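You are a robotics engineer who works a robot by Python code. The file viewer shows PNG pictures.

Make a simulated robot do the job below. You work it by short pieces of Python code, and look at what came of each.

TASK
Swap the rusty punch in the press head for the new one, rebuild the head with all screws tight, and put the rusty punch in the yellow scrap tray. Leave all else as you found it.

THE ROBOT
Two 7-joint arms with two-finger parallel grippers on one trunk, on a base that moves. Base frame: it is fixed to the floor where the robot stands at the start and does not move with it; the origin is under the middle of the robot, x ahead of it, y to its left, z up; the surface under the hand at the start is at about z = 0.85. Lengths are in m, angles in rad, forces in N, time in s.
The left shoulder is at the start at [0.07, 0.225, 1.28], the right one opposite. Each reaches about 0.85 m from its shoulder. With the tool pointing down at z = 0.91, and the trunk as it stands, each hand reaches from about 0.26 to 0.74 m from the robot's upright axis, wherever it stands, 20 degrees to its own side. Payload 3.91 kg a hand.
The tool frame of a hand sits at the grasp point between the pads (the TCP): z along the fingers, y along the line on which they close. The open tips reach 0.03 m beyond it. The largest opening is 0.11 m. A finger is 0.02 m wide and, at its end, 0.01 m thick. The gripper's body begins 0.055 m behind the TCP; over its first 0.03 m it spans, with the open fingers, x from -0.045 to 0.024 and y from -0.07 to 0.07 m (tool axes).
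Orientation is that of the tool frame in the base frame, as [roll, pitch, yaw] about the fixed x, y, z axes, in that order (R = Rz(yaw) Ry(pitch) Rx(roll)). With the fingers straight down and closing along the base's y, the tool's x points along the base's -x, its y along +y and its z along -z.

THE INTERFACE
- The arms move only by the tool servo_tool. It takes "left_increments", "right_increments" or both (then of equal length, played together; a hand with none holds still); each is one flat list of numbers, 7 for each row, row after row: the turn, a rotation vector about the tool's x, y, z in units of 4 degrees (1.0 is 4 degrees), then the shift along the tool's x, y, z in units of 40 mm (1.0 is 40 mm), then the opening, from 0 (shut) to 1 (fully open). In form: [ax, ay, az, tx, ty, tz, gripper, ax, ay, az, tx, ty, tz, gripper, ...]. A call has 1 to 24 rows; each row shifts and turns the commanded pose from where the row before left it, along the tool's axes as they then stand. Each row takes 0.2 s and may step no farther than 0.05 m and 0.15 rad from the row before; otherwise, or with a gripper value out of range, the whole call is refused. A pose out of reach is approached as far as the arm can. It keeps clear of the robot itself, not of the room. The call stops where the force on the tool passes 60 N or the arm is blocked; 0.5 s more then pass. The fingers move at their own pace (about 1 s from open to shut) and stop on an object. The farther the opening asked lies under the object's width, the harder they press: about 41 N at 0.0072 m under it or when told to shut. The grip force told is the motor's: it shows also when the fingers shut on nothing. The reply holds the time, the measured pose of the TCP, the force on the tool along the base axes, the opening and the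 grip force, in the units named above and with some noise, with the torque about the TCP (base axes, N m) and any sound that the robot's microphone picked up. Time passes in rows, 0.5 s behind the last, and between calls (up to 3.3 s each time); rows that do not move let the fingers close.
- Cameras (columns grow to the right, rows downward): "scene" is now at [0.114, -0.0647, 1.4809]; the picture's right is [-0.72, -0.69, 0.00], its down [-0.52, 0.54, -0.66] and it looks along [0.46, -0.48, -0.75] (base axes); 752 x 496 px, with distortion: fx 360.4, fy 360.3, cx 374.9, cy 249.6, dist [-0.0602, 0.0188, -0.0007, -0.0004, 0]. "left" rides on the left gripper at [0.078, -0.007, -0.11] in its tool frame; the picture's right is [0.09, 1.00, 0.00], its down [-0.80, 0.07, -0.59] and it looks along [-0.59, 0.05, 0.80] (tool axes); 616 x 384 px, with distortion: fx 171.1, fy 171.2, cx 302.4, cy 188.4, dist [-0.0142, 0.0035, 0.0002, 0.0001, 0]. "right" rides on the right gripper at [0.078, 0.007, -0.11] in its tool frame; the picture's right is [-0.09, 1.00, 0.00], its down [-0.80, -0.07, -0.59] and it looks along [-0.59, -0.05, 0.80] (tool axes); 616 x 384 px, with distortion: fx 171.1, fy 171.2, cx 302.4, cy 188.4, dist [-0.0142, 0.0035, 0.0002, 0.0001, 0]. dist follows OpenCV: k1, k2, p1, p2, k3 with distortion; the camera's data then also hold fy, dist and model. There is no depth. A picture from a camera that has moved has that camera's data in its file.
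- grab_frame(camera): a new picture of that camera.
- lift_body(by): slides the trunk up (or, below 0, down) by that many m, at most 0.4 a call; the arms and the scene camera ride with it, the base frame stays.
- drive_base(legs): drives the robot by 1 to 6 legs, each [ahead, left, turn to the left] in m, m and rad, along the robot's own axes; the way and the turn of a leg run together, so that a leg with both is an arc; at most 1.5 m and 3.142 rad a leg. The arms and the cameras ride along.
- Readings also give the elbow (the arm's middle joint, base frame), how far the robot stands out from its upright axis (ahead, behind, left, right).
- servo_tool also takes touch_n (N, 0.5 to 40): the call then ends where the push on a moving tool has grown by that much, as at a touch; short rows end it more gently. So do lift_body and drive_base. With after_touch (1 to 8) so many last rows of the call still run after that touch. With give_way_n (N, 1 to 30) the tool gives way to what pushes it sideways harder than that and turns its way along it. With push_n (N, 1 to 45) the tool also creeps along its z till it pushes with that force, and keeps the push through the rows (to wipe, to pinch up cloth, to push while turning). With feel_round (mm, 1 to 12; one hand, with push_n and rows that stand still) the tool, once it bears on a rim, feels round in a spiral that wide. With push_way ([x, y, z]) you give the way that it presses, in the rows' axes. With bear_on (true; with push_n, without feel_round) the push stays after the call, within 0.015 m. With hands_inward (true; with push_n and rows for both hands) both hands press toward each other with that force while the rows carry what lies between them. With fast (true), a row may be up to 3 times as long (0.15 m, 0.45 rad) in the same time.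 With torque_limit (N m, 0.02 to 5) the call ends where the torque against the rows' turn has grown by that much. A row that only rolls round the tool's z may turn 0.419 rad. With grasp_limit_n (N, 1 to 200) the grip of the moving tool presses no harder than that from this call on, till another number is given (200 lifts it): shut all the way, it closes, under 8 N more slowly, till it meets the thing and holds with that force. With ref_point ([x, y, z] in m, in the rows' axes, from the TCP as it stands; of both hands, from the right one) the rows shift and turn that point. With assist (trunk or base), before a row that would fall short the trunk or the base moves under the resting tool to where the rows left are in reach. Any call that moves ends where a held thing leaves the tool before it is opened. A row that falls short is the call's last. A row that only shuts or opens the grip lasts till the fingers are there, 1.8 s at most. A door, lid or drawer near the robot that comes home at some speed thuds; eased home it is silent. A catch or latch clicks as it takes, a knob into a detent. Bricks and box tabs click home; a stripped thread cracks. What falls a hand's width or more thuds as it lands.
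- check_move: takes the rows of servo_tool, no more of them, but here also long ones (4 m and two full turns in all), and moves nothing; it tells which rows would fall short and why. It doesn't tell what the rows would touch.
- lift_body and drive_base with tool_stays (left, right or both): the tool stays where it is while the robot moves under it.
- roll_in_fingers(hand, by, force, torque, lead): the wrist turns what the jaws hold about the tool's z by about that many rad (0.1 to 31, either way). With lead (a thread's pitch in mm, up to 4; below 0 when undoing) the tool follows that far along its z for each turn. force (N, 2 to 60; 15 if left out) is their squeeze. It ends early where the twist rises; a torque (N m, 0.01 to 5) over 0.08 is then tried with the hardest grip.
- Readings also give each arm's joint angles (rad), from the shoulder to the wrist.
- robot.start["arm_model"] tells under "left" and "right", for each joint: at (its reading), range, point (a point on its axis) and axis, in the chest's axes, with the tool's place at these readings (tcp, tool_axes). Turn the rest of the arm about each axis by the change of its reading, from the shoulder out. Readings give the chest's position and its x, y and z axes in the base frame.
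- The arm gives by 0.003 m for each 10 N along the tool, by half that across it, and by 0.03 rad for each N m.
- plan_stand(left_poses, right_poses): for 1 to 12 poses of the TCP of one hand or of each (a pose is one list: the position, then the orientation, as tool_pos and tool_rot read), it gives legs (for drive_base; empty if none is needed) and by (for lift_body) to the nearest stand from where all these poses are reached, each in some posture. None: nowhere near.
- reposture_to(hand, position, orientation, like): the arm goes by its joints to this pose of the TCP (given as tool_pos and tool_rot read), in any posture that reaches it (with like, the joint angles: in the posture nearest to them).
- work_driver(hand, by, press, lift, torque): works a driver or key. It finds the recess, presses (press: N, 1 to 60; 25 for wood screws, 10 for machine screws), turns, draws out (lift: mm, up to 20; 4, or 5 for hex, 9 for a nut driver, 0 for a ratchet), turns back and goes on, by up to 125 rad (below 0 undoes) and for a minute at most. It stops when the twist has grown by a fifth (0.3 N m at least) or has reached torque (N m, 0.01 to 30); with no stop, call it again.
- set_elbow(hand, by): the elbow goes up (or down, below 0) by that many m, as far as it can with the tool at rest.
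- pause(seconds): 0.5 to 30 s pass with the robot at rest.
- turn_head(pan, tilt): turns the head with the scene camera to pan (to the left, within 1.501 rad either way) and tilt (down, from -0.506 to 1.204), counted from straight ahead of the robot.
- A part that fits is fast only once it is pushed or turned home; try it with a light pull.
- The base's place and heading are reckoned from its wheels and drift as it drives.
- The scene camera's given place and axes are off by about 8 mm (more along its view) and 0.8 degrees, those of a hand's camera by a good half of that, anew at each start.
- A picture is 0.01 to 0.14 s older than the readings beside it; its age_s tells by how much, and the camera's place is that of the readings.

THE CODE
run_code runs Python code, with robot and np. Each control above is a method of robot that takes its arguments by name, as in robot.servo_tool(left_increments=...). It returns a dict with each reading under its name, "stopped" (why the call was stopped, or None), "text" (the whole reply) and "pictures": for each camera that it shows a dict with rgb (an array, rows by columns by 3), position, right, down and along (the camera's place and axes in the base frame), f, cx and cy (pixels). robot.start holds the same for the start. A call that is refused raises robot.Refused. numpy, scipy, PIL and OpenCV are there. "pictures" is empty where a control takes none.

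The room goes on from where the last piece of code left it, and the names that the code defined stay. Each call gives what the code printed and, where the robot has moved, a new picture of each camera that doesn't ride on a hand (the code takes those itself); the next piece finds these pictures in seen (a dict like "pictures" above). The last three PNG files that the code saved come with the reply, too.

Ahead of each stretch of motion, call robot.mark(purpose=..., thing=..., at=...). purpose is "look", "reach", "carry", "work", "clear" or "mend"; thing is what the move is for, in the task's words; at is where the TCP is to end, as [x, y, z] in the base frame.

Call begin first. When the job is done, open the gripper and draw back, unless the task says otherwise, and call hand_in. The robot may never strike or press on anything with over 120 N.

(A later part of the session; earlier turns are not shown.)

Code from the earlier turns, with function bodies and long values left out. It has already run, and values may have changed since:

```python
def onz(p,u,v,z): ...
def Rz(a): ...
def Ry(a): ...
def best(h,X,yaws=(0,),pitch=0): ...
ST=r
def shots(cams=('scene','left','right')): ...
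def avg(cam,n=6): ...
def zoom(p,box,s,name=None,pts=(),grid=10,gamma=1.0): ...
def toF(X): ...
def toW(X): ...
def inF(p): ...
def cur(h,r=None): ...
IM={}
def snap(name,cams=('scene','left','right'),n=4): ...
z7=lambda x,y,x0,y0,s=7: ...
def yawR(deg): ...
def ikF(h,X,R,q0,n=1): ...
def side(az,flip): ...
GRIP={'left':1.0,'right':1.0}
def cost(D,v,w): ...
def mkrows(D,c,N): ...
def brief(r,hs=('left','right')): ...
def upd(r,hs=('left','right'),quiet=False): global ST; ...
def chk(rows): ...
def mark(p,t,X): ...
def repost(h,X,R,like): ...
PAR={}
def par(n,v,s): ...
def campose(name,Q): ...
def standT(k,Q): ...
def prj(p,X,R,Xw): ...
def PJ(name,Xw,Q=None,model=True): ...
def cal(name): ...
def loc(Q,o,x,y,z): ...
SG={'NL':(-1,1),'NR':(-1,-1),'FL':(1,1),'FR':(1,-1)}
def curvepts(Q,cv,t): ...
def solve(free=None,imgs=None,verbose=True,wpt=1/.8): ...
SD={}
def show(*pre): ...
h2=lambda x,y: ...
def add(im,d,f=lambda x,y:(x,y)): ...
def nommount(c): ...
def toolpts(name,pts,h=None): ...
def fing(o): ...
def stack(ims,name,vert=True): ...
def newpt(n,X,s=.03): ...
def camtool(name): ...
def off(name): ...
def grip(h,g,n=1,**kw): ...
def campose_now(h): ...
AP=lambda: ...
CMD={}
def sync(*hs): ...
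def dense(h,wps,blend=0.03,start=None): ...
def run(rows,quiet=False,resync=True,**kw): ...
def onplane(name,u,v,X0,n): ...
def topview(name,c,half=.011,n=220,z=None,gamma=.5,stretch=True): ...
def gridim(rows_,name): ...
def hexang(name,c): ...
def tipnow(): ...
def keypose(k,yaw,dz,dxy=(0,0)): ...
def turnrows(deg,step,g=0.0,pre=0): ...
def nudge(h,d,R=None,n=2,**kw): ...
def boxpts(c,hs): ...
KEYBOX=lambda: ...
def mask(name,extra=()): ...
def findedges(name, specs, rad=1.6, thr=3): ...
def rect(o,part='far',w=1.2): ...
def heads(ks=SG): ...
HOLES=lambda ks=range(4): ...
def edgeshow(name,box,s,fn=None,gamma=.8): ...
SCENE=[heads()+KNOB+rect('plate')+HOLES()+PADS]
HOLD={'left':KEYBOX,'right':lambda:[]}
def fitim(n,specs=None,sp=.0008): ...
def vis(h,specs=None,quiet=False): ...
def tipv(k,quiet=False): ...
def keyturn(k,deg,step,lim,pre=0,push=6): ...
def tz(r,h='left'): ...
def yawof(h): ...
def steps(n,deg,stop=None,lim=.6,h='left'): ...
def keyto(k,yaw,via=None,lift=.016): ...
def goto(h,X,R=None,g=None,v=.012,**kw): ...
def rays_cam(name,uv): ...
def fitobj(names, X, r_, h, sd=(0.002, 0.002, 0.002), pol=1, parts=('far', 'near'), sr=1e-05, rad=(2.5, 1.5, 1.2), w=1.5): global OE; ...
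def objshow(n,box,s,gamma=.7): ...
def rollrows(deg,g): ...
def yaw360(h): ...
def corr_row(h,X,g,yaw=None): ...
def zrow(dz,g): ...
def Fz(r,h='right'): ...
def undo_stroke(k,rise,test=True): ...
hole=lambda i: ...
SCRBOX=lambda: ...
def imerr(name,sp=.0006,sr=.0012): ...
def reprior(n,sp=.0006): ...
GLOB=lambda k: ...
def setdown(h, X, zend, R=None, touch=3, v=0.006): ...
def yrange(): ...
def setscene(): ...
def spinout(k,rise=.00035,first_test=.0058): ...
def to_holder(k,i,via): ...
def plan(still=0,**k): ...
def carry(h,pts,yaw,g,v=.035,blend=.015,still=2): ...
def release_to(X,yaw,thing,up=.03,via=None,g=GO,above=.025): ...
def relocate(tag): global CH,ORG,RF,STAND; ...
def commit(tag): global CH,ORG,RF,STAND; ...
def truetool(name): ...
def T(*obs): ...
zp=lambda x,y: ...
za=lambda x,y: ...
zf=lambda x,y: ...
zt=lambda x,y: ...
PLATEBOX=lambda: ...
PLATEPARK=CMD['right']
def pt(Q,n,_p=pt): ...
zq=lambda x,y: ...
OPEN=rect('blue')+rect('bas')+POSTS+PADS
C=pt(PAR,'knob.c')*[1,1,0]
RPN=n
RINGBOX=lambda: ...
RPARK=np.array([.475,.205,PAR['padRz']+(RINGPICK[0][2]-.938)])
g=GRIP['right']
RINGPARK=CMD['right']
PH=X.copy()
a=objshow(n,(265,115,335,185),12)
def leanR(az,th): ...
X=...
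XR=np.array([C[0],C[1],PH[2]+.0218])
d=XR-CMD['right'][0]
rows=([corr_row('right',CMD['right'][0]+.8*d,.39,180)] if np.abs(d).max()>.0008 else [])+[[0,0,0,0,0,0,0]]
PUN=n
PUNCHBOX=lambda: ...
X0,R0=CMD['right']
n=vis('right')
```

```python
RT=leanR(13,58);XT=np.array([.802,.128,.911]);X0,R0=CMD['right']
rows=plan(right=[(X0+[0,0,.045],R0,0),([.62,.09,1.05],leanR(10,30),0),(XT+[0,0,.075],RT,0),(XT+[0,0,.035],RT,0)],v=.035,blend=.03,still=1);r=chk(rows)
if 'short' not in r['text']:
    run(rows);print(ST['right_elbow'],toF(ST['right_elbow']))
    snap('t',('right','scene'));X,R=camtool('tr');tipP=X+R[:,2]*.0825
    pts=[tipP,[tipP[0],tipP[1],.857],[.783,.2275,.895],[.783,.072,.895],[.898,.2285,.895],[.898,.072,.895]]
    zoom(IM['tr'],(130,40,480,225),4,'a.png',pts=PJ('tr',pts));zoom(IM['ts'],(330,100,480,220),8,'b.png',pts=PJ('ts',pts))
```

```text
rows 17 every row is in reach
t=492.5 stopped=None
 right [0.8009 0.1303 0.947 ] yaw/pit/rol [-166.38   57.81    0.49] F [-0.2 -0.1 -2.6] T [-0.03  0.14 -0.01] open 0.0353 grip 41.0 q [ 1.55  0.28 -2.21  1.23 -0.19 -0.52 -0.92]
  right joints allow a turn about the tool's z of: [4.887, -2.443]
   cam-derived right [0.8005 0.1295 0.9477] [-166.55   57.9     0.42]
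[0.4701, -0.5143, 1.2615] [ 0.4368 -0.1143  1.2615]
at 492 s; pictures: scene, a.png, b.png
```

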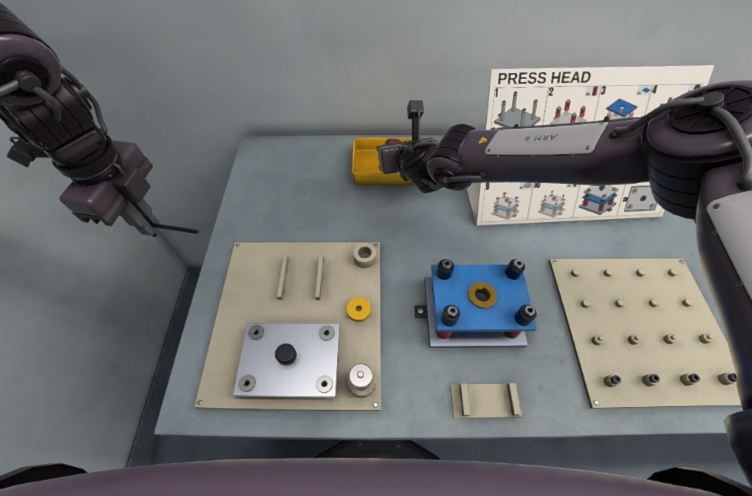

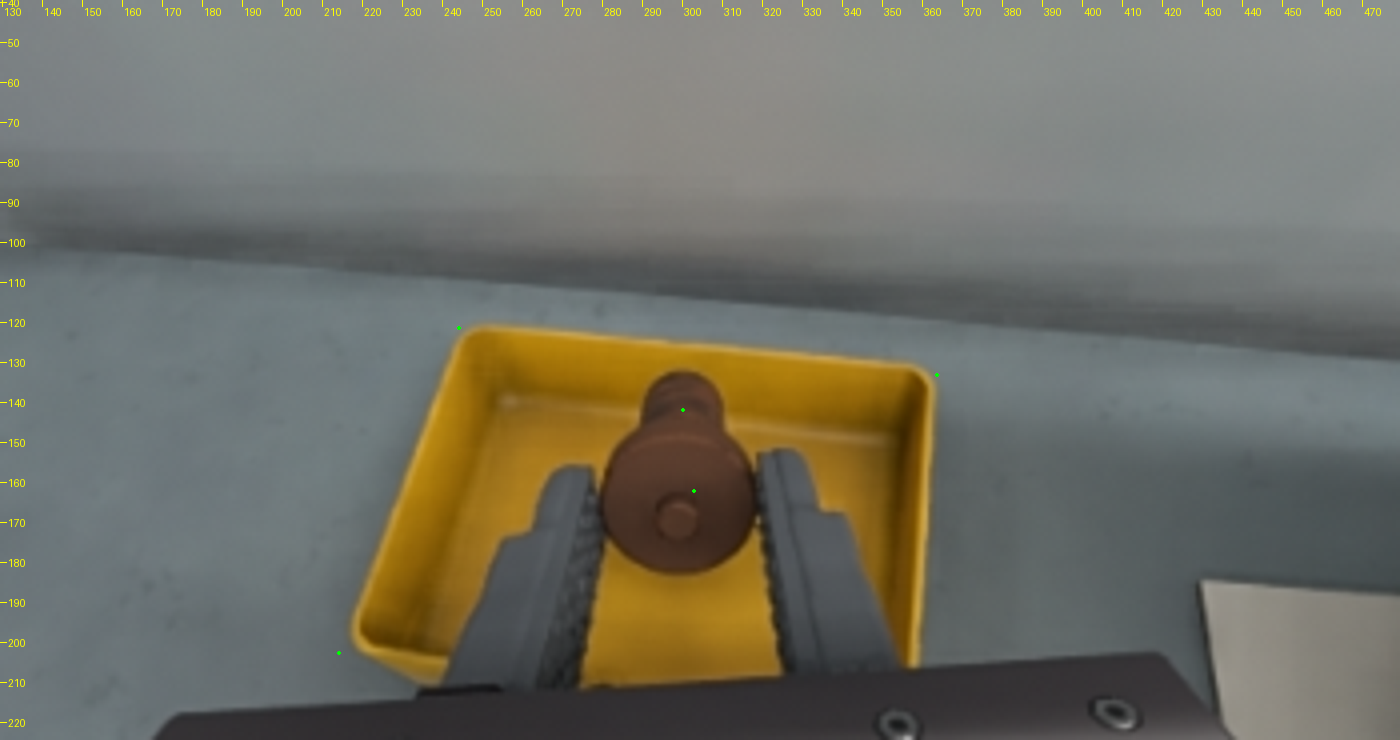

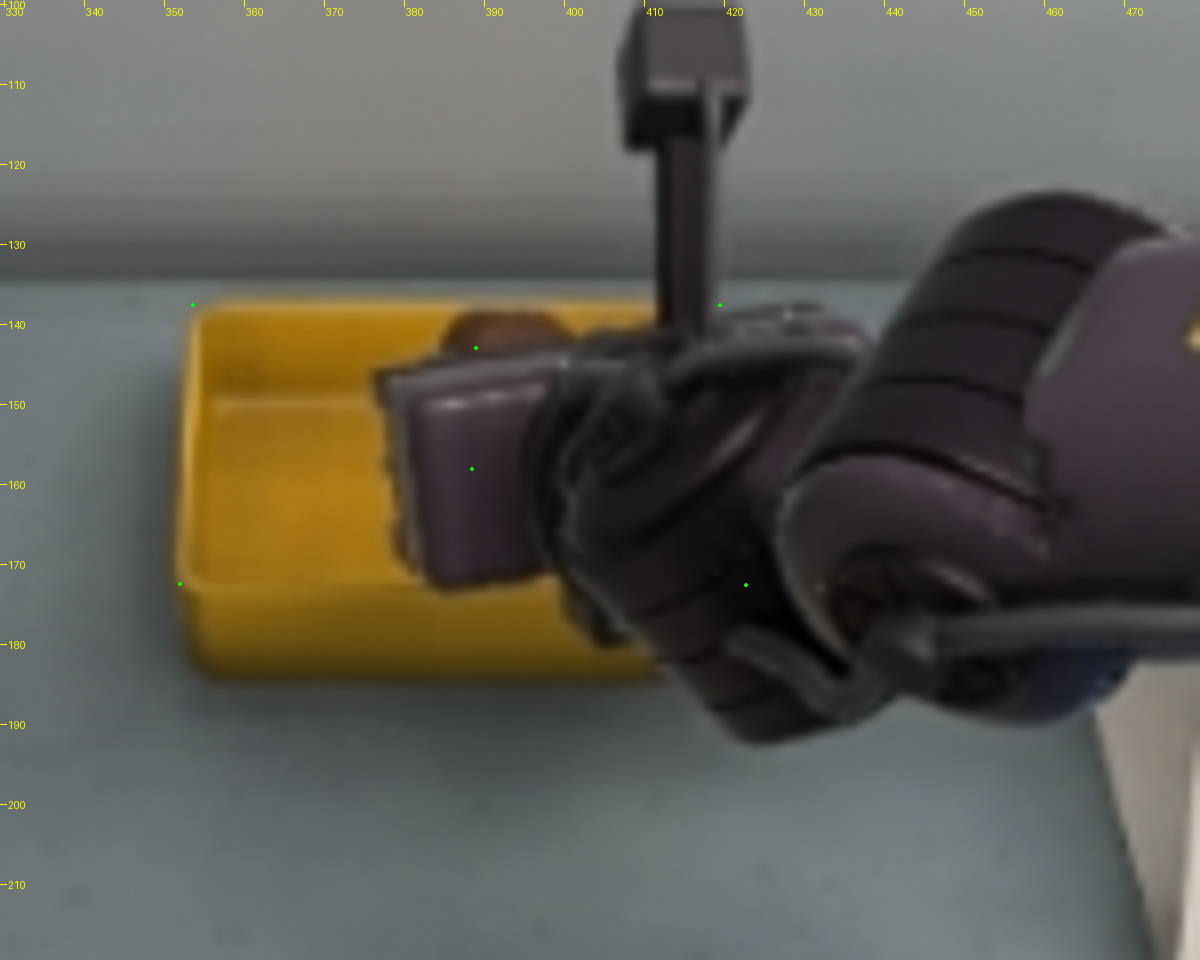

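```python
X0,R0=CMD['right']
r=run(plan(right=[([X0[0],X0[1],.903],R0,0)],v=.005),touch_n=2.5)
print(CMD['right'][0])
if r['stopped'] and CMD['right'][0][2]<.922:
    X0,R0=CMD['right'];mark('clear','rusty punch',X0+[-.04,0,.07])
    r=grip('right',.46,n=2,resync=False);HOLD['right']=lambda:[]
    snap('u',('right',));zoom(IM['ur'],(180,60,430,225),4,'a.png')
    NP=np.array([.344,.1957,.9185]);XR=NP+[0,0,.055]
    rows=plan(right=[(X0+[-.04,-.005,.075],R0,.46),([.56,.16,1.03],leanR(8,25),.46),(XR+[0,0,.035],yawR(180),.45),(XR,yawR(180),.45)],v=.04,blend=.03,still=2);r=chk(rows)
    if 'short' not in r['text']:
        mark('reach','new punch',XR);run(rows,resync=False);n=vis('right')
        snap('u',('scene',));fitim('us');zoom(IM['us'],(340,125,440,195),8,'b.png');edgeshow(n,(100,0,616,225),2,'c.png')
```

```text
t=495.2 stopped=stopped in row 11 (right hand): the force on the tool changed by as much as was asked; the commanded pose now lies on the row's line, as far along as the tool got
 right [0.8019 0.1295 0.9085] yaw/pit/rol [-166.26   57.81    0.49] F [-0.2 -0.4 -3.1] T [-0.05  0.13 -0.02] open 0.0353 grip 41.2 q [ 1.44  0.25 -2.19  1.13 -0.12 -0.51 -1.  ]
  right joints allow a turn about the tool's z of: [4.712, -2.269] | stopped in row 11 (right hand): the force on the tool changed by as much as was asked; the commanded pose now lies on the row's line, as far along as the tool got
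   cam-derived right [0.8017 0.129  0.9084] [-166.32   57.85    0.71]
[0.8017 0.129  0.9084]
t=496.2 stopped=None
 right [0.8005 0.1296 0.9084] yaw/pit/rol [-166.26   57.7     0.61] F [ 0.   0.  -0.5] T [0.04 0.02 0.01] open 0.0502 grip 0.0 q [ 1.44  0.25 -2.18  1.13 -0.12 -0.51 -1.  ]
  right joints allow a turn about the tool's z of: [4.712, -2.269]
rows 18 every row is in reach
t=500.2 stopped=None
 right [0.3437 0.1938 0.9738] yaw/pit/rol [179.98  -0.11  -0.61] F [-0.2 -0.1  0.1] T [-0.02  0.   -0.03] open 0.0502 grip 0.1 q [ 1.81  0.08 -1.89  2.17 -1.18  0.02  0.48]
  right joints allow a turn about the tool's z of: [2.443, -3.665]
  vis v71r [0.3434 0.1933 0.9742] [-179.96   -0.25   -0.57] corr [ 0.4 -0.8  0.7] sd [0.21 0.26 0.16]
at 500 s; pictures: scene, a.png, b.png, c.png
```

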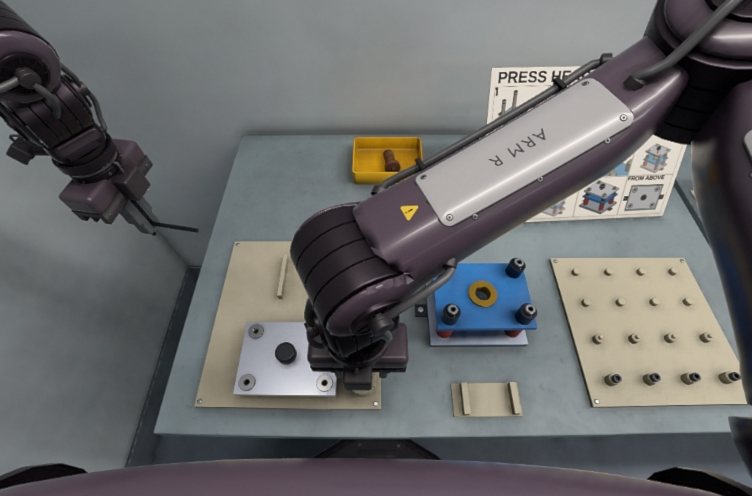

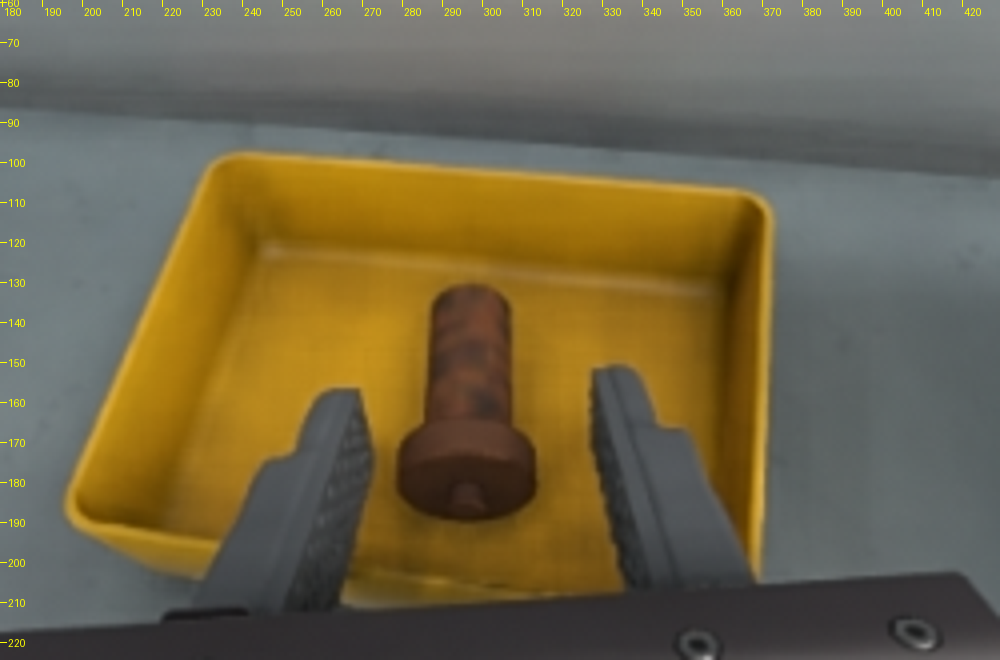

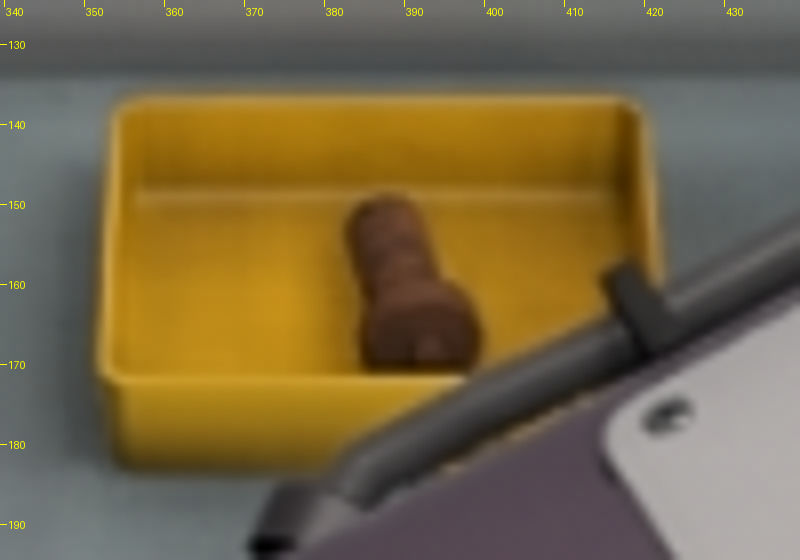

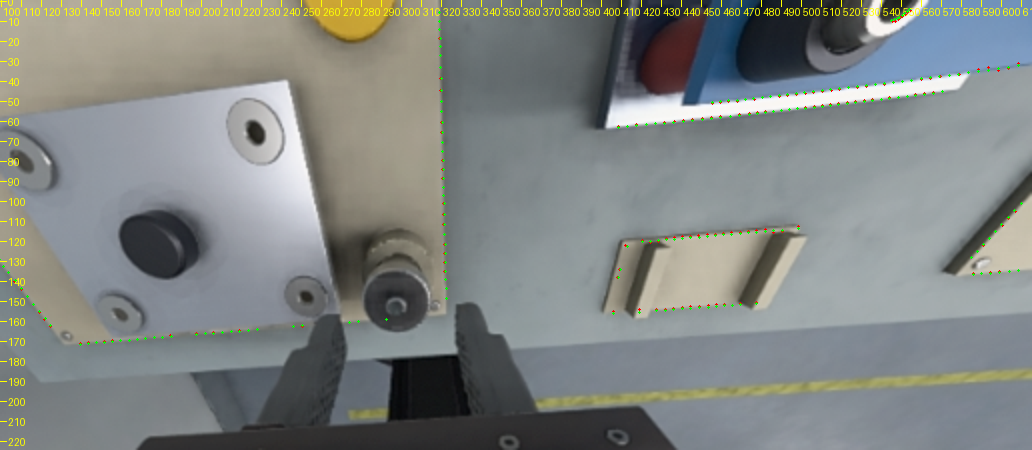

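```python
X=fitobj([n,'ps','as','fl','v59r'],NP,.0176,.01,sd=(.002,.002,.002),pol=0,parts=('far',None),sr=.0003,rad=(2,1.5,1.2));print('head top',X,PAR['or'],[round(SD[k]*1e3,2) for k in('ox','oy','oz')]);NP=X.copy()
a=objshow(n,(270,115,330,180),9)
XR=NP+[0,0,.0215]
mark('reach','new punch',XR);goto('right',XR,yawR(180),.42,v=.01)
n=vis('right');d=XR-CMD['right'][0];print(d*1e3)
b=zoom(IM[n],(270,125,330,190),9,gamma=.7,pts=PJ('Tr',[(.0176*np.cos(t),.0176*np.sin(t),.0215) for t in np.arange(16)*np.pi/8]))
stack([a,b],'a.png',False)
```

```text
head top [0.3441 0.196  0.9199] 0.01659629323268567 [np.float64(0.13), np.float64(0.11), np.float64(0.24)]
  vis v72r [0.345  0.1961 0.9415] [-179.96    0.11    0.37] corr [ 1.2 -1.   1.4] sd [0.2  0.26 0.28]
[-0.9269 -0.0884 -0.1025]
at 502 s; pictures: scene, a.png
```

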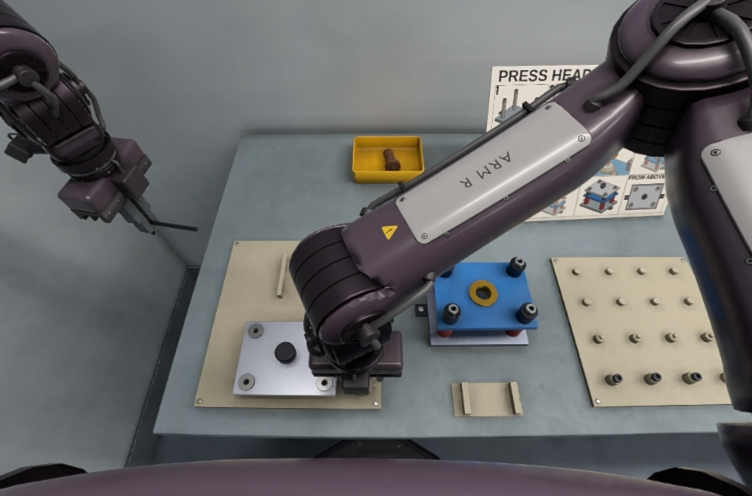

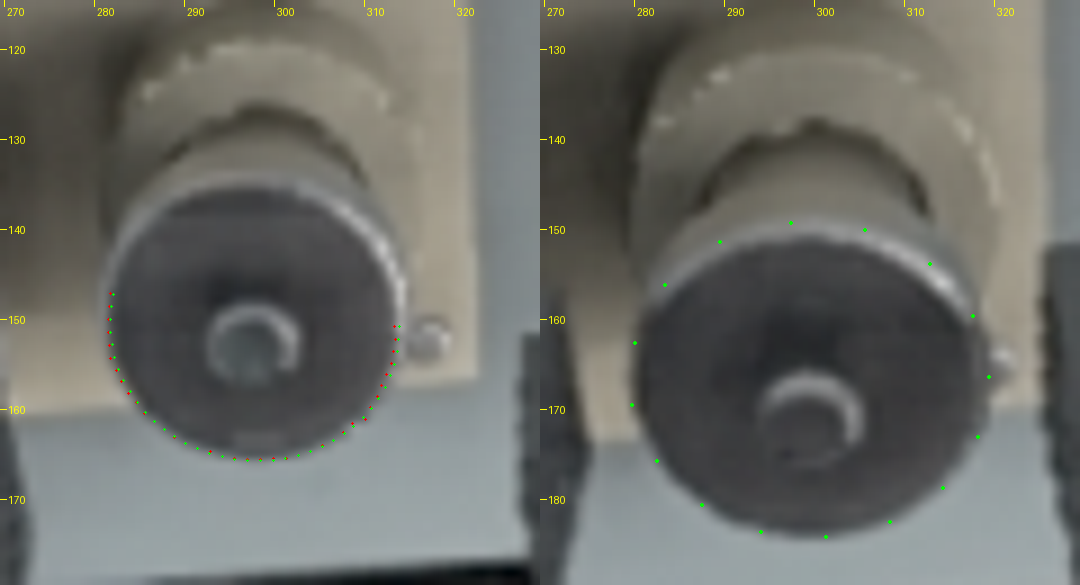

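```python
run({'right':np.array([[0,0,0,0,0,0,0.]])},resync=False)
HOLD['right']=PUNCHBOX;X0,R0=CMD['right']
mark('carry','new punch into the press head',C+[0,0,.959])
r=run(plan(right=[(X0+[0,0,.035],R0,0)],v=.005),touch_n=12,resync=False,quiet=True);print(r['stopped'],r['right_force'])
if not r['stopped']:
    CMD['right']=(X0+[0,0,.035],R0);XR=C+[0,0,1.018]
    rows=plan(right=[([X0[0],X0[1],1.06],yawR(180),0),(C+[0,0,1.06],yawR(180),0),(XR,yawR(180),0)],v=.03,blend=.025,still=3);r=chk(rows)
    if 'short' not in r['text']:
        run(rows,resync=False);n=vis('right');print((CMD['right'][0]-C)*1e3)
        th=np.arange(24)*np.pi/12;circ=lambda r_,c:np.array(c)+r_*np.stack([np.cos(th),np.sin(th),0*th],1)
        a=zoom(IM[n],(275,110,325,190),11,gamma=.7,pts=np.vstack([PJ('Tr',np.vstack([circ(.0176,(0,0,.0215)),circ(.012,(0,0,.0815))])),PJ(n,circ(.024,C+[0,0,.9267]))]))
        b=zoom(IM['v70r'],(275,110,325,190),11,gamma=.7,pts=np.vstack([PJ('Tr',np.vstack([circ(.0176,(0,0,.0224)),circ(.012,(0,0,.0824))])),PJ('v70r',circ(.024,C+[0,0,.9267]))]))
        stack([a,b],'a.png',False)
        snap('w',('scene',));fitim('ws');X,R=CMD['right'];zoom(IM['ws'],(460,255,515,315),14,'b.png',gamma=.7,pts=PJ('ws',circ(.012,(0,0,.0815))@R.T+X))
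```

```text
t=502.5 stopped=None
 right [0.3453 0.1948 0.9416] yaw/pit/rol [-179.96    0.52    0.38] F [0.9 0.5 1.4] T [ 0.03 -0.15 -0.01] open 0.0351 grip 40.9 q [ 1.77  0.03 -1.97  2.11 -1.14 -0.04  0.47]
  right joints allow a turn about the tool's z of: [2.618, -3.665]
None [0.4, 0.3, -3.3]
rows 18 every row is in reach
t=508.9 stopped=None
 right [ 0.4747 -0.0043  1.0176] yaw/pit/rol [-179.96    0.11   -0.09] F [ 0.2 -1.  -2.4] T [-0.02 -0.01 -0.03] open 0.0351 grip 41.1 q [ 2.04  0.78 -2.11  2.15 -1.23  0.17 -0.27]
  right joints allow a turn about the tool's z of: [3.316, -2.793]
  vis v73r [ 0.4744 -0.004   1.0172] [-179.97    0.13   -0.03] corr [ 0.6 -0.1 -0.4] sd [0.26 0.16 0.15]
[  -0.5428   -0.3339 1017.1829]
at 509 s; pictures: scene, a.png, b.png
```

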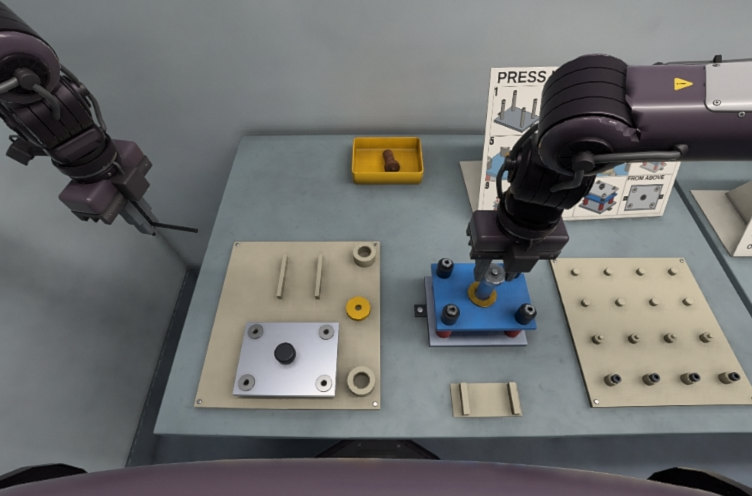

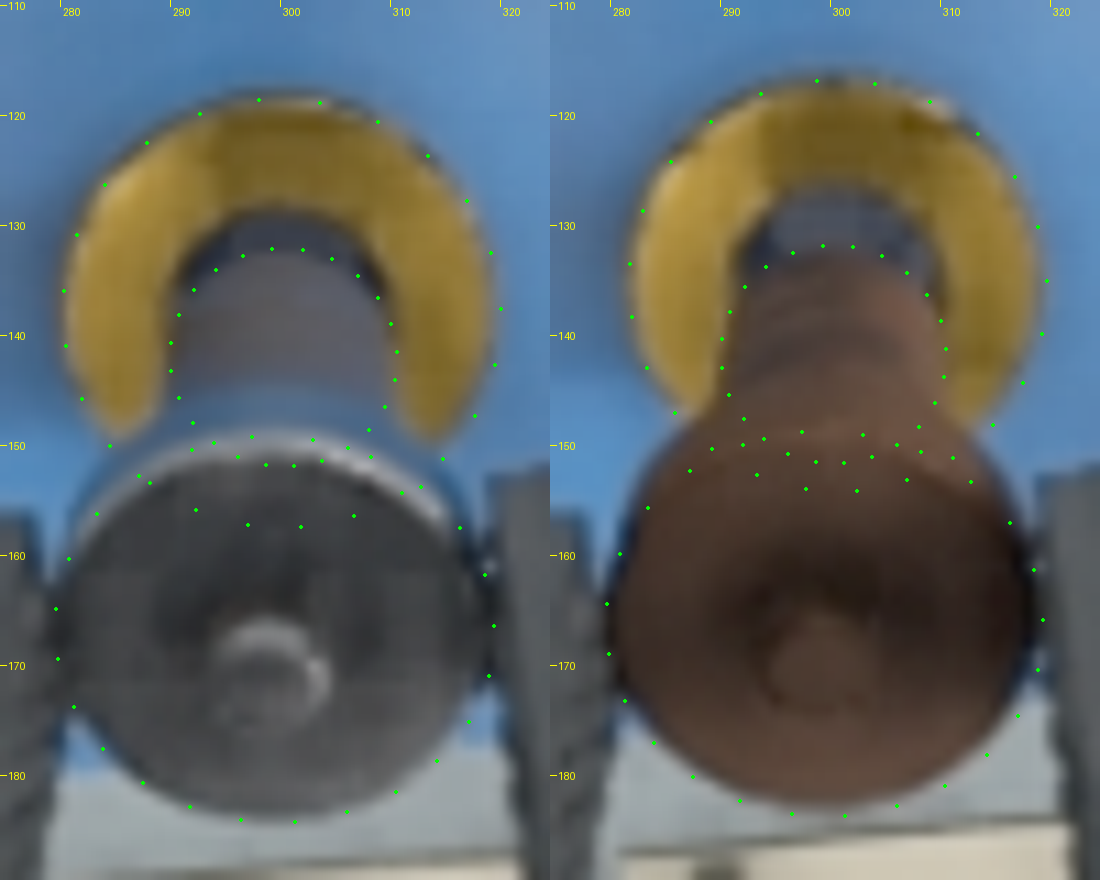

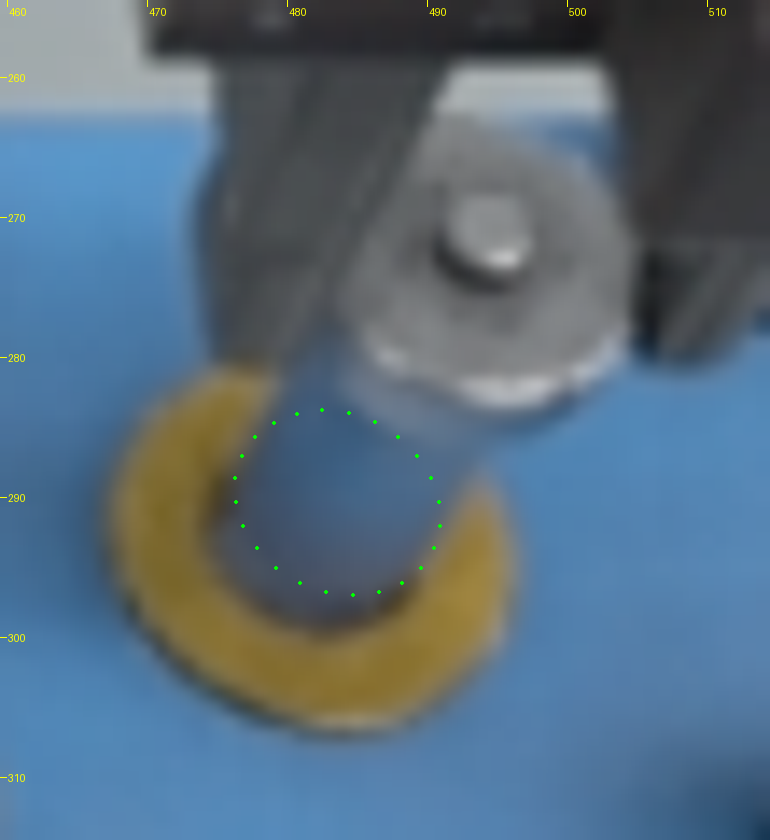

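```python
r=setdown('right',C+[.0002,.0002,0],.955,yawR(180),touch=6,v=.005)
n=vis('right');print((CMD['right'][0]-C)*1e3,ST['right_wrist_torque'])
stack([zoom(IM[k],(265,120,335,195),8,gamma=.7) for k in(n,PUN)],'a.png',False)
```

```text
setdown None [-0.9, 0.0, 1.8]
  vis v74r [ 0.4743 -0.0025  0.9566] [-179.93    0.25    0.08] corr [-1.1 -0.5  0.4] sd [0.18 0.14 0.12]
[ -0.6279   1.1768 956.6419] [-0.05, 0.02, 0.0]
at 512 s; pictures: scene, a.png
```

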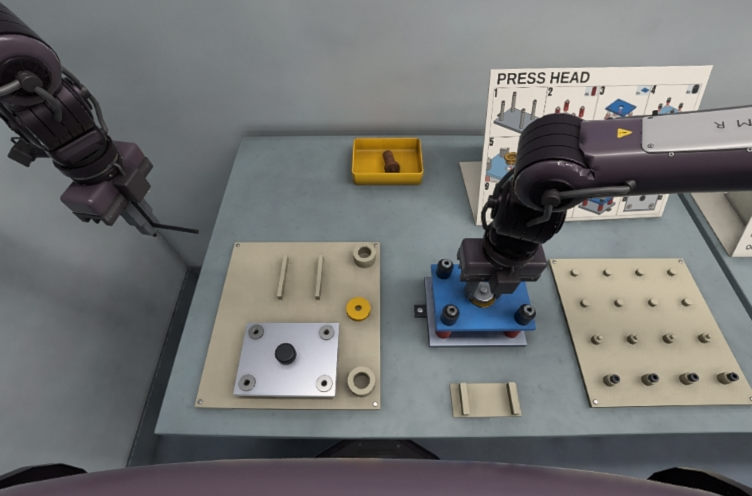

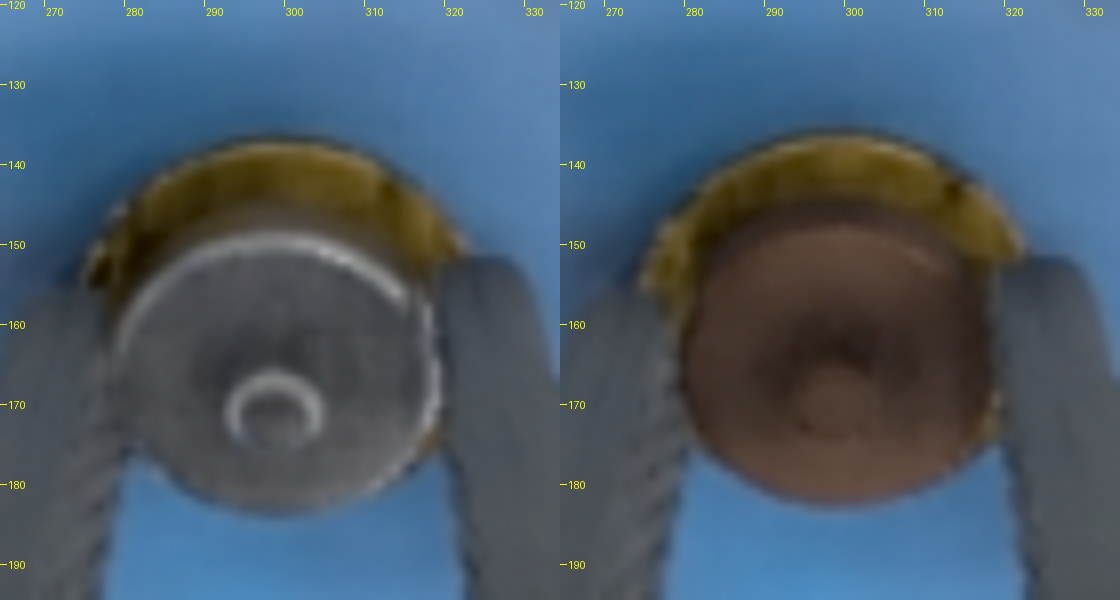

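```python
X0,R0=CMD['right'];d=C-X0;d[2]=.0008
run({'right':np.array([corr_row('right',X0+d*[.8,.8,1],0,180),zrow(0,0),[0,0,0,0,0,0,.42]],float)},resync=False,quiet=True);HOLD['right']=lambda:[]
n=vis('right')
X=fitobj(n,C+[0,0,.9367],.0176,.01,sd=(.002,.002,1e-5),pol=0,parts=('far',None),sr=.0002,rad=(1.5,1.2));print('head',(X-C)*1e3,PAR['or']);a=objshow(n,(265,125,335,195),8)
X0,R0=CMD['right'];mark('clear','new punch',X0+[0,0,.06])
XR=np.array([RINGPARK[0][0],RINGPARK[0][1],.915])
rows=plan(right=[(X0+[0,0,.06],yawR(180),.45),([XR[0],XR[1],1.01],yawR(180),.53),(XR,yawR(180),.53)],v=.035,blend=.025,still=2)
mark('reach','yellow ring',XR);run(rows,resync=False,quiet=True);n=vis('right')
snap('x',('scene',));fitim('xs')
X=fitobj([n,'ws','us'],[XR[0],XR[1],.8675],.0218,.01,sd=(.002,.002,.001),pol=0,parts=('far',None),sr=.0003,rad=(2,1.5,1.2));print('ring',X,PAR['or']);RG=X.copy()
stack([a,objshow(n,(265,115,335,185),8)],'a.png',False)
zoom(IM['xs'],(420,245,550,345),8,'b.png')
```

```text
vis v75r [ 0.475  -0.0041  0.956 ] [-179.98    0.13    0.02] corr [-1.3  0.4  0.1] sd [0.18 0.14 0.12]
head [  1.0752   0.4627 936.7   ] 0.017770052833905575
  vis v76r [0.4745 0.2057 0.9156] [179.99  -0.28  -0.27] corr [ 1.6 -1.6 -0.4] sd [0.38 0.2  0.16]
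ring [0.4745 0.2057 0.8675] 0.021708687717015597
at 516 s; pictures: scene, a.png, b.png
```

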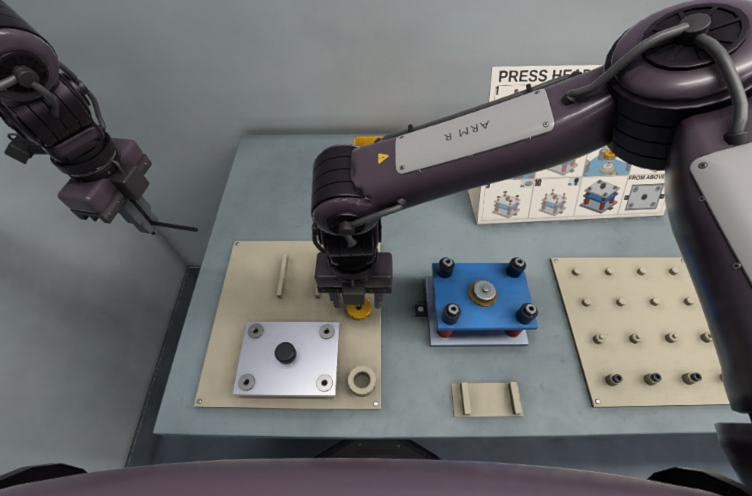

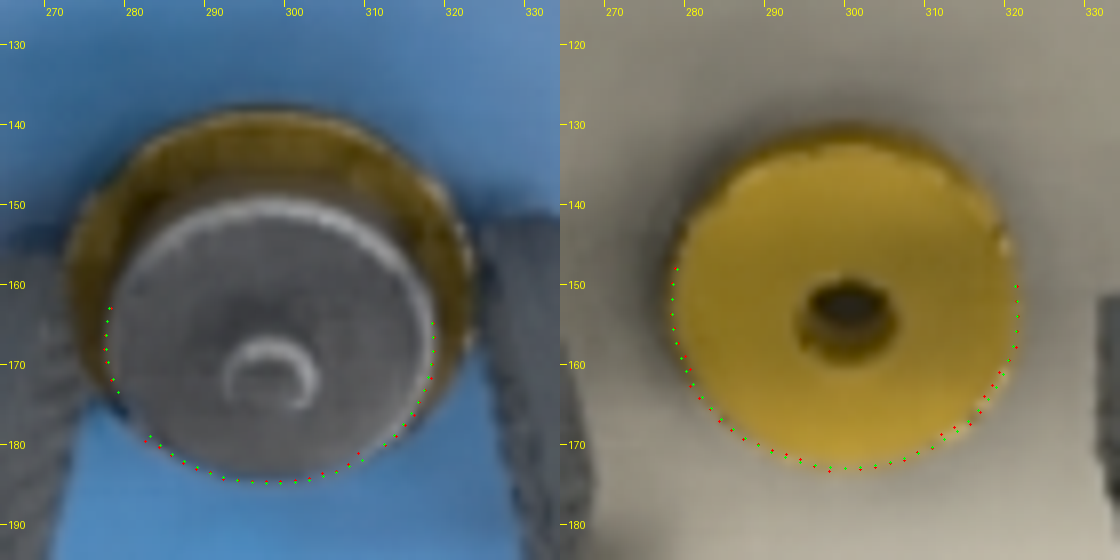

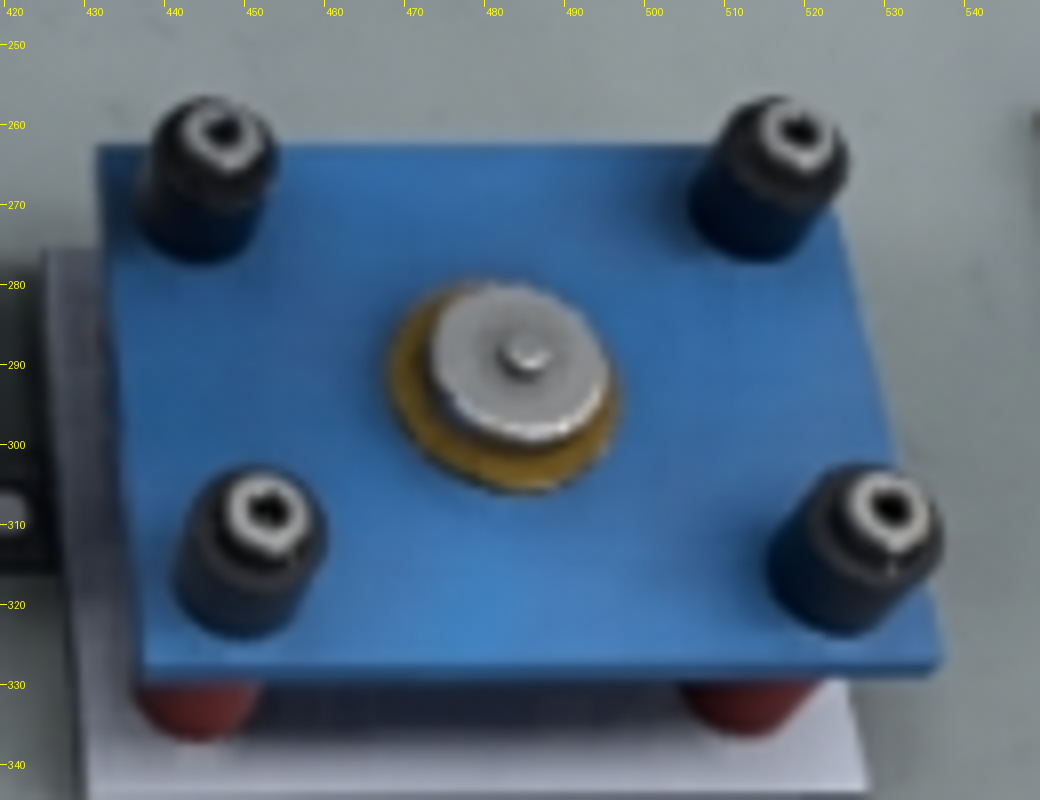

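```python
XR=RG+[0,0,.0215];mark('reach','yellow ring',XR);goto('right',XR,yawR(180),.5,v=.01)
n=vis('right');d=XR-CMD['right'][0];print(d*1e3)
rows=([corr_row('right',CMD['right'][0]+.8*d,.47,180)] if np.abs(d).max()>.001 else [])+[[0,0,0,0,0,0,.355]]
X0=CMD['right'][0]+(.8*d if np.abs(d).max()>.001 else 0)
run({'right':np.array(rows,float)},resync=False);HOLD['right']=RINGBOX;CMD['right']=(X0,yawR(180))
XR=C+[.0005,.0004,.9367+.0315+.0065+.007];mark('carry','yellow ring onto the new punch',XR-[0,0,.0135])
run(plan(right=[([X0[0],X0[1],1.01],yawR(180),.355),([XR[0],XR[1],1.01],yawR(180),.355),(XR,yawR(180),.355)],v=.03,blend=.02,still=3),resync=False,quiet=True)
n=vis('right');print((CMD['right'][0]-C)*1e3)
X,R=CMD['right']
Xo=fitobj(n,X+R@[0,0,.0215],.0217,.01,sd=(.002,.002,1e-5),pol=0,parts=('far',None),sr=.0002,rad=(1.5,1.2)) if 0 else None
stack([zoom(IM[k],(265,120,335,195),8,gamma=.7,pts=PJ('Tr',np.vstack([circ(.0217,(0,0,.0215)),circ(.006,(0,0,.0215))]))) for k in(n,'v64r')],'a.png',False)
```

```text
vis v77r [0.4732 0.2058 0.8897] [179.98   0.04   0.02] corr [-0.4 -1.4  0.1] sd [0.41 0.18 0.14]
[ 1.3293 -0.0245 -0.6872]
t=519.0 stopped=None
 right [0.4758 0.2065 0.8897] yaw/pit/rol [179.98  -0.17   0.03] F [-0.6 -0.6  1.2] T [ 0.03 -0.    0.05] open 0.0431 grip 20.6 q [ 1.66  0.03 -2.09  1.64 -1.05  0.06  0.03]
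  right joints allow a turn about the tool's z of: [3.142, -3.316]
  vis v78r [ 0.4765 -0.003   0.9808] [179.95  -0.1    0.12] corr [-0.6 -0.8 -0.4] sd [0.22 0.15 0.15]
[  1.5046   0.6702 980.7721]
at 523 s; pictures: scene, a.png
```

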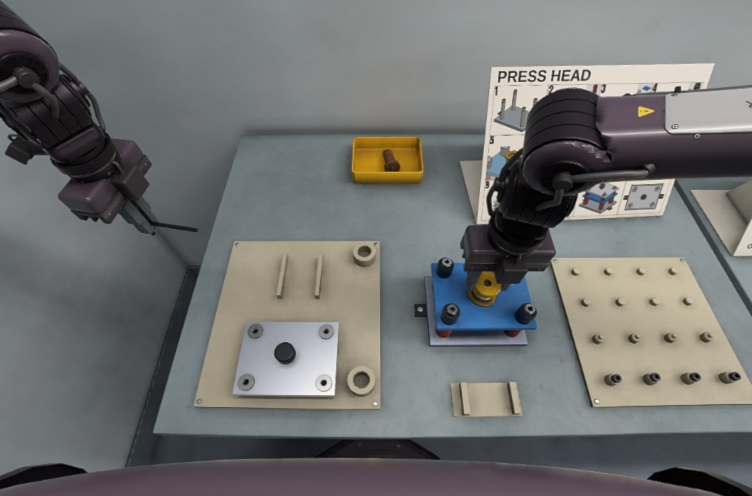

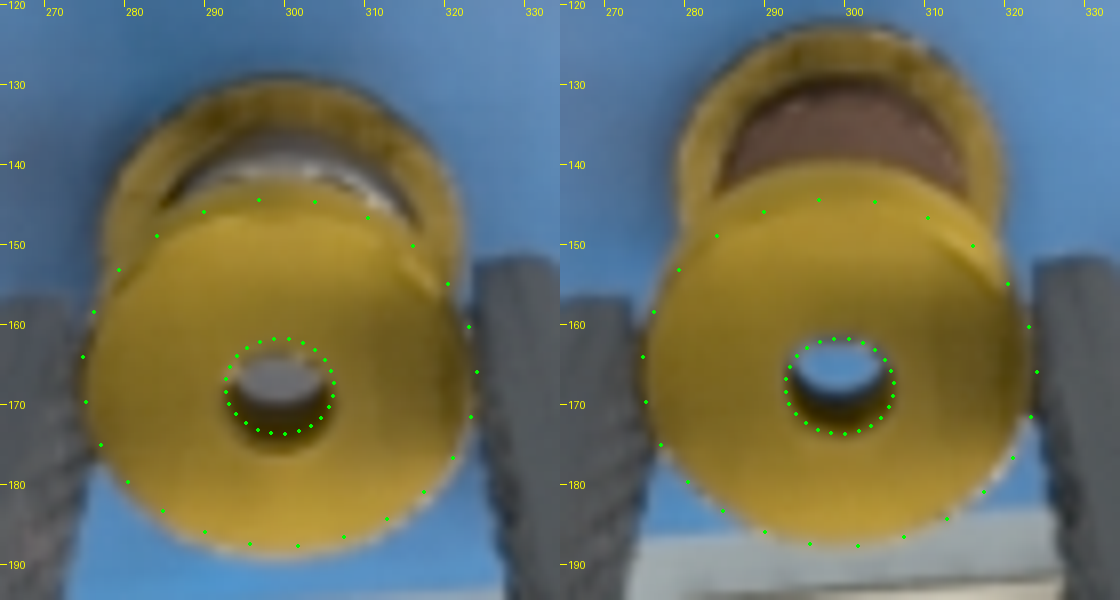

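```python
pin=onz(cal('v75r'),*z7(271,381,265,125,8),.943);pin2=onz(cal('xs'),*z7(526,351,420,245,8),.943);print((pin-C)*1e3,(pin2-C)*1e3)
ringc=onz(cal(n),*z7(280,402,265,120,8),CMD['right'][0][2]-.0212);o=ringc-CMD['right'][0];print('ring-TCP',o*1e3)
tgt=(pin*.7+pin2*.3)-o
r=setdown('right',tgt,.9645,yawR(180),touch=4,v=.004)
n=vis('right');print((CMD['right'][0]-C)*1e3)
stack([zoom(IM[k],(265,120,335,195),8,gamma=.7) for k in(n,RPN)],'a.png',False)
```

```text
[  0.9213   0.251  943.    ] [ -1.3791   0.9105 943.    ]
ring-TCP [ -1.7093   0.0943 -21.2   ]
  setdown stopped in row 7 (right hand): the force on the tool changed by as much as was asked; the commanded pose now lies on the row's line, as far along as the tool got [0.5, -0.1, -0.8]
  vis v79r [ 0.4772 -0.0036  0.9671] [179.98  -0.08   0.15] corr [ 0.6 -0.8  0.4] sd [0.21 0.14 0.14]
[  2.2571   0.0465 967.0829]
at 525 s; pictures: scene, a.png
```

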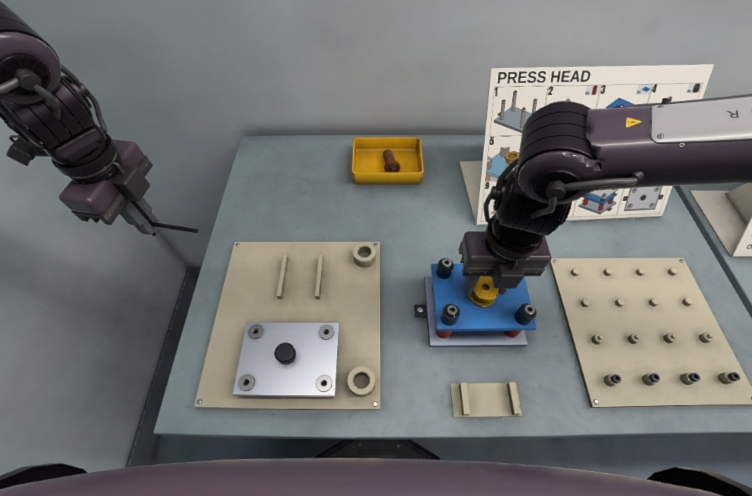

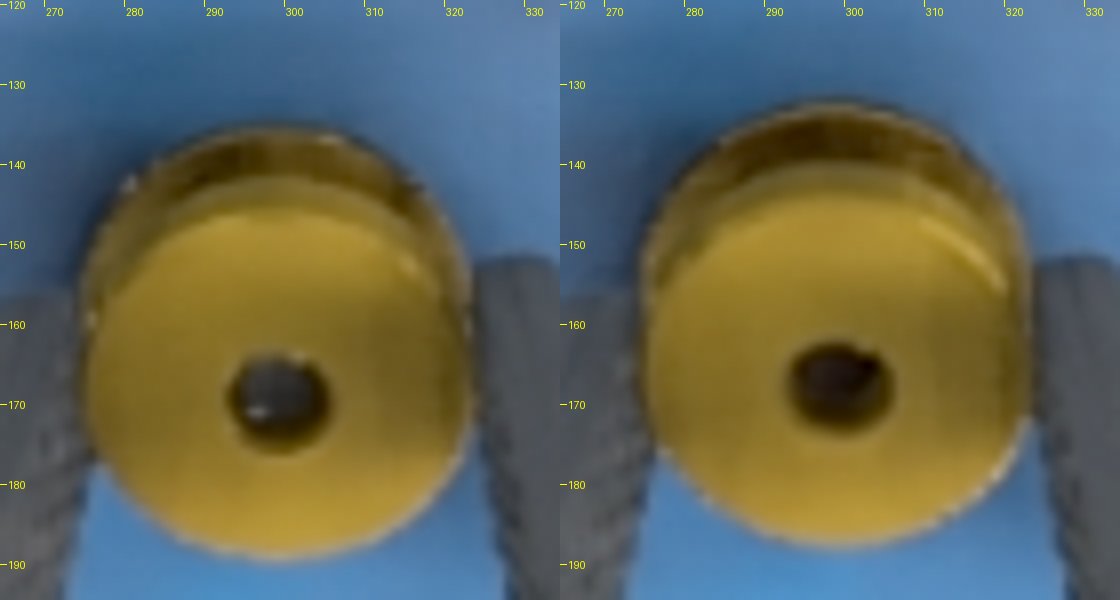

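```python
X0,R0=CMD['right'];mark('clear','yellow ring',X0+[0,0,.05]);grip('right',.48,quiet=True,resync=False);HOLD['right']=lambda:[]
XP,RP=PLATEPARK;XR=XP+[0,0,.035]
mark('reach','top plate',XP)
run(plan(right=[(X0+[0,0,.05],yawR(180),.48),([XR[0],XR[1],1.0],RP,.42),(XR,RP,.42)],v=.035,blend=.025,still=2),resync=False,quiet=True)
n=vis('right');snap('y',('scene',));fitim('ys')
# parked plate as its own object
for k,v,s_ in(('x',XP[0],.003),('y',XP[1],.003),('z',.884,.002),('a',.003,.02),('hx',PAR['platehx'],1e-5),('hy',PAR['platehy'],1e-5)): par('pk'+k,v,s_)
def pt(Q,n,_p=pt):
    if n.startswith('pk.'):
        k=n[3:]
        if k in SG: return loc(Q,'pk',SG[k][0]*Q['pkhx'],SG[k][1]*Q['pkhy'],Q['pkz'])
        return loc(Q,'pk',0,0,Q['pkz']+(Q['knobz'] if k=='c' else Q['knobb'])-Q['platez'])
    return _p(Q,n)
PK=rect('pk')+[(('C','pk.c','kr'),'far',1,1.5),(('C','pk.b','kr'),'near',1,1.0)]
ims=[n,'v71r','ws','xs']
for rad in(3,2,1.3):
    for m in ims: findedges(m,OPEN+PK,rad)
    solve(free=lambda k:k.startswith('pk') or k[:-3] in ims,imgs=ims,verbose=False)
show('pk');CMD['right']=truetool(n);print(CMD['right'][0])
edgeshow(n,(130,30,480,225),4,'a.png');zoom(IM['ys'],(420,245,550,345),8,'b.png')
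```

```text
vis v80r [0.3781 0.3163 0.9572] [-179.77    0.29   -0.06] corr [-0.8 -0.1 -0.9] sd [0.36 0.31 0.17]
pkx=0.3794(0.1) pky=0.3164(0.1) pkz=0.8836(0.2) pka=0.0040(1.8) pkhx=0.0596(0.0) pkhy=0.0798(0.0)
[0.3782 0.3164 0.9571]
at 529 s; pictures: scene, a.png, b.png
```

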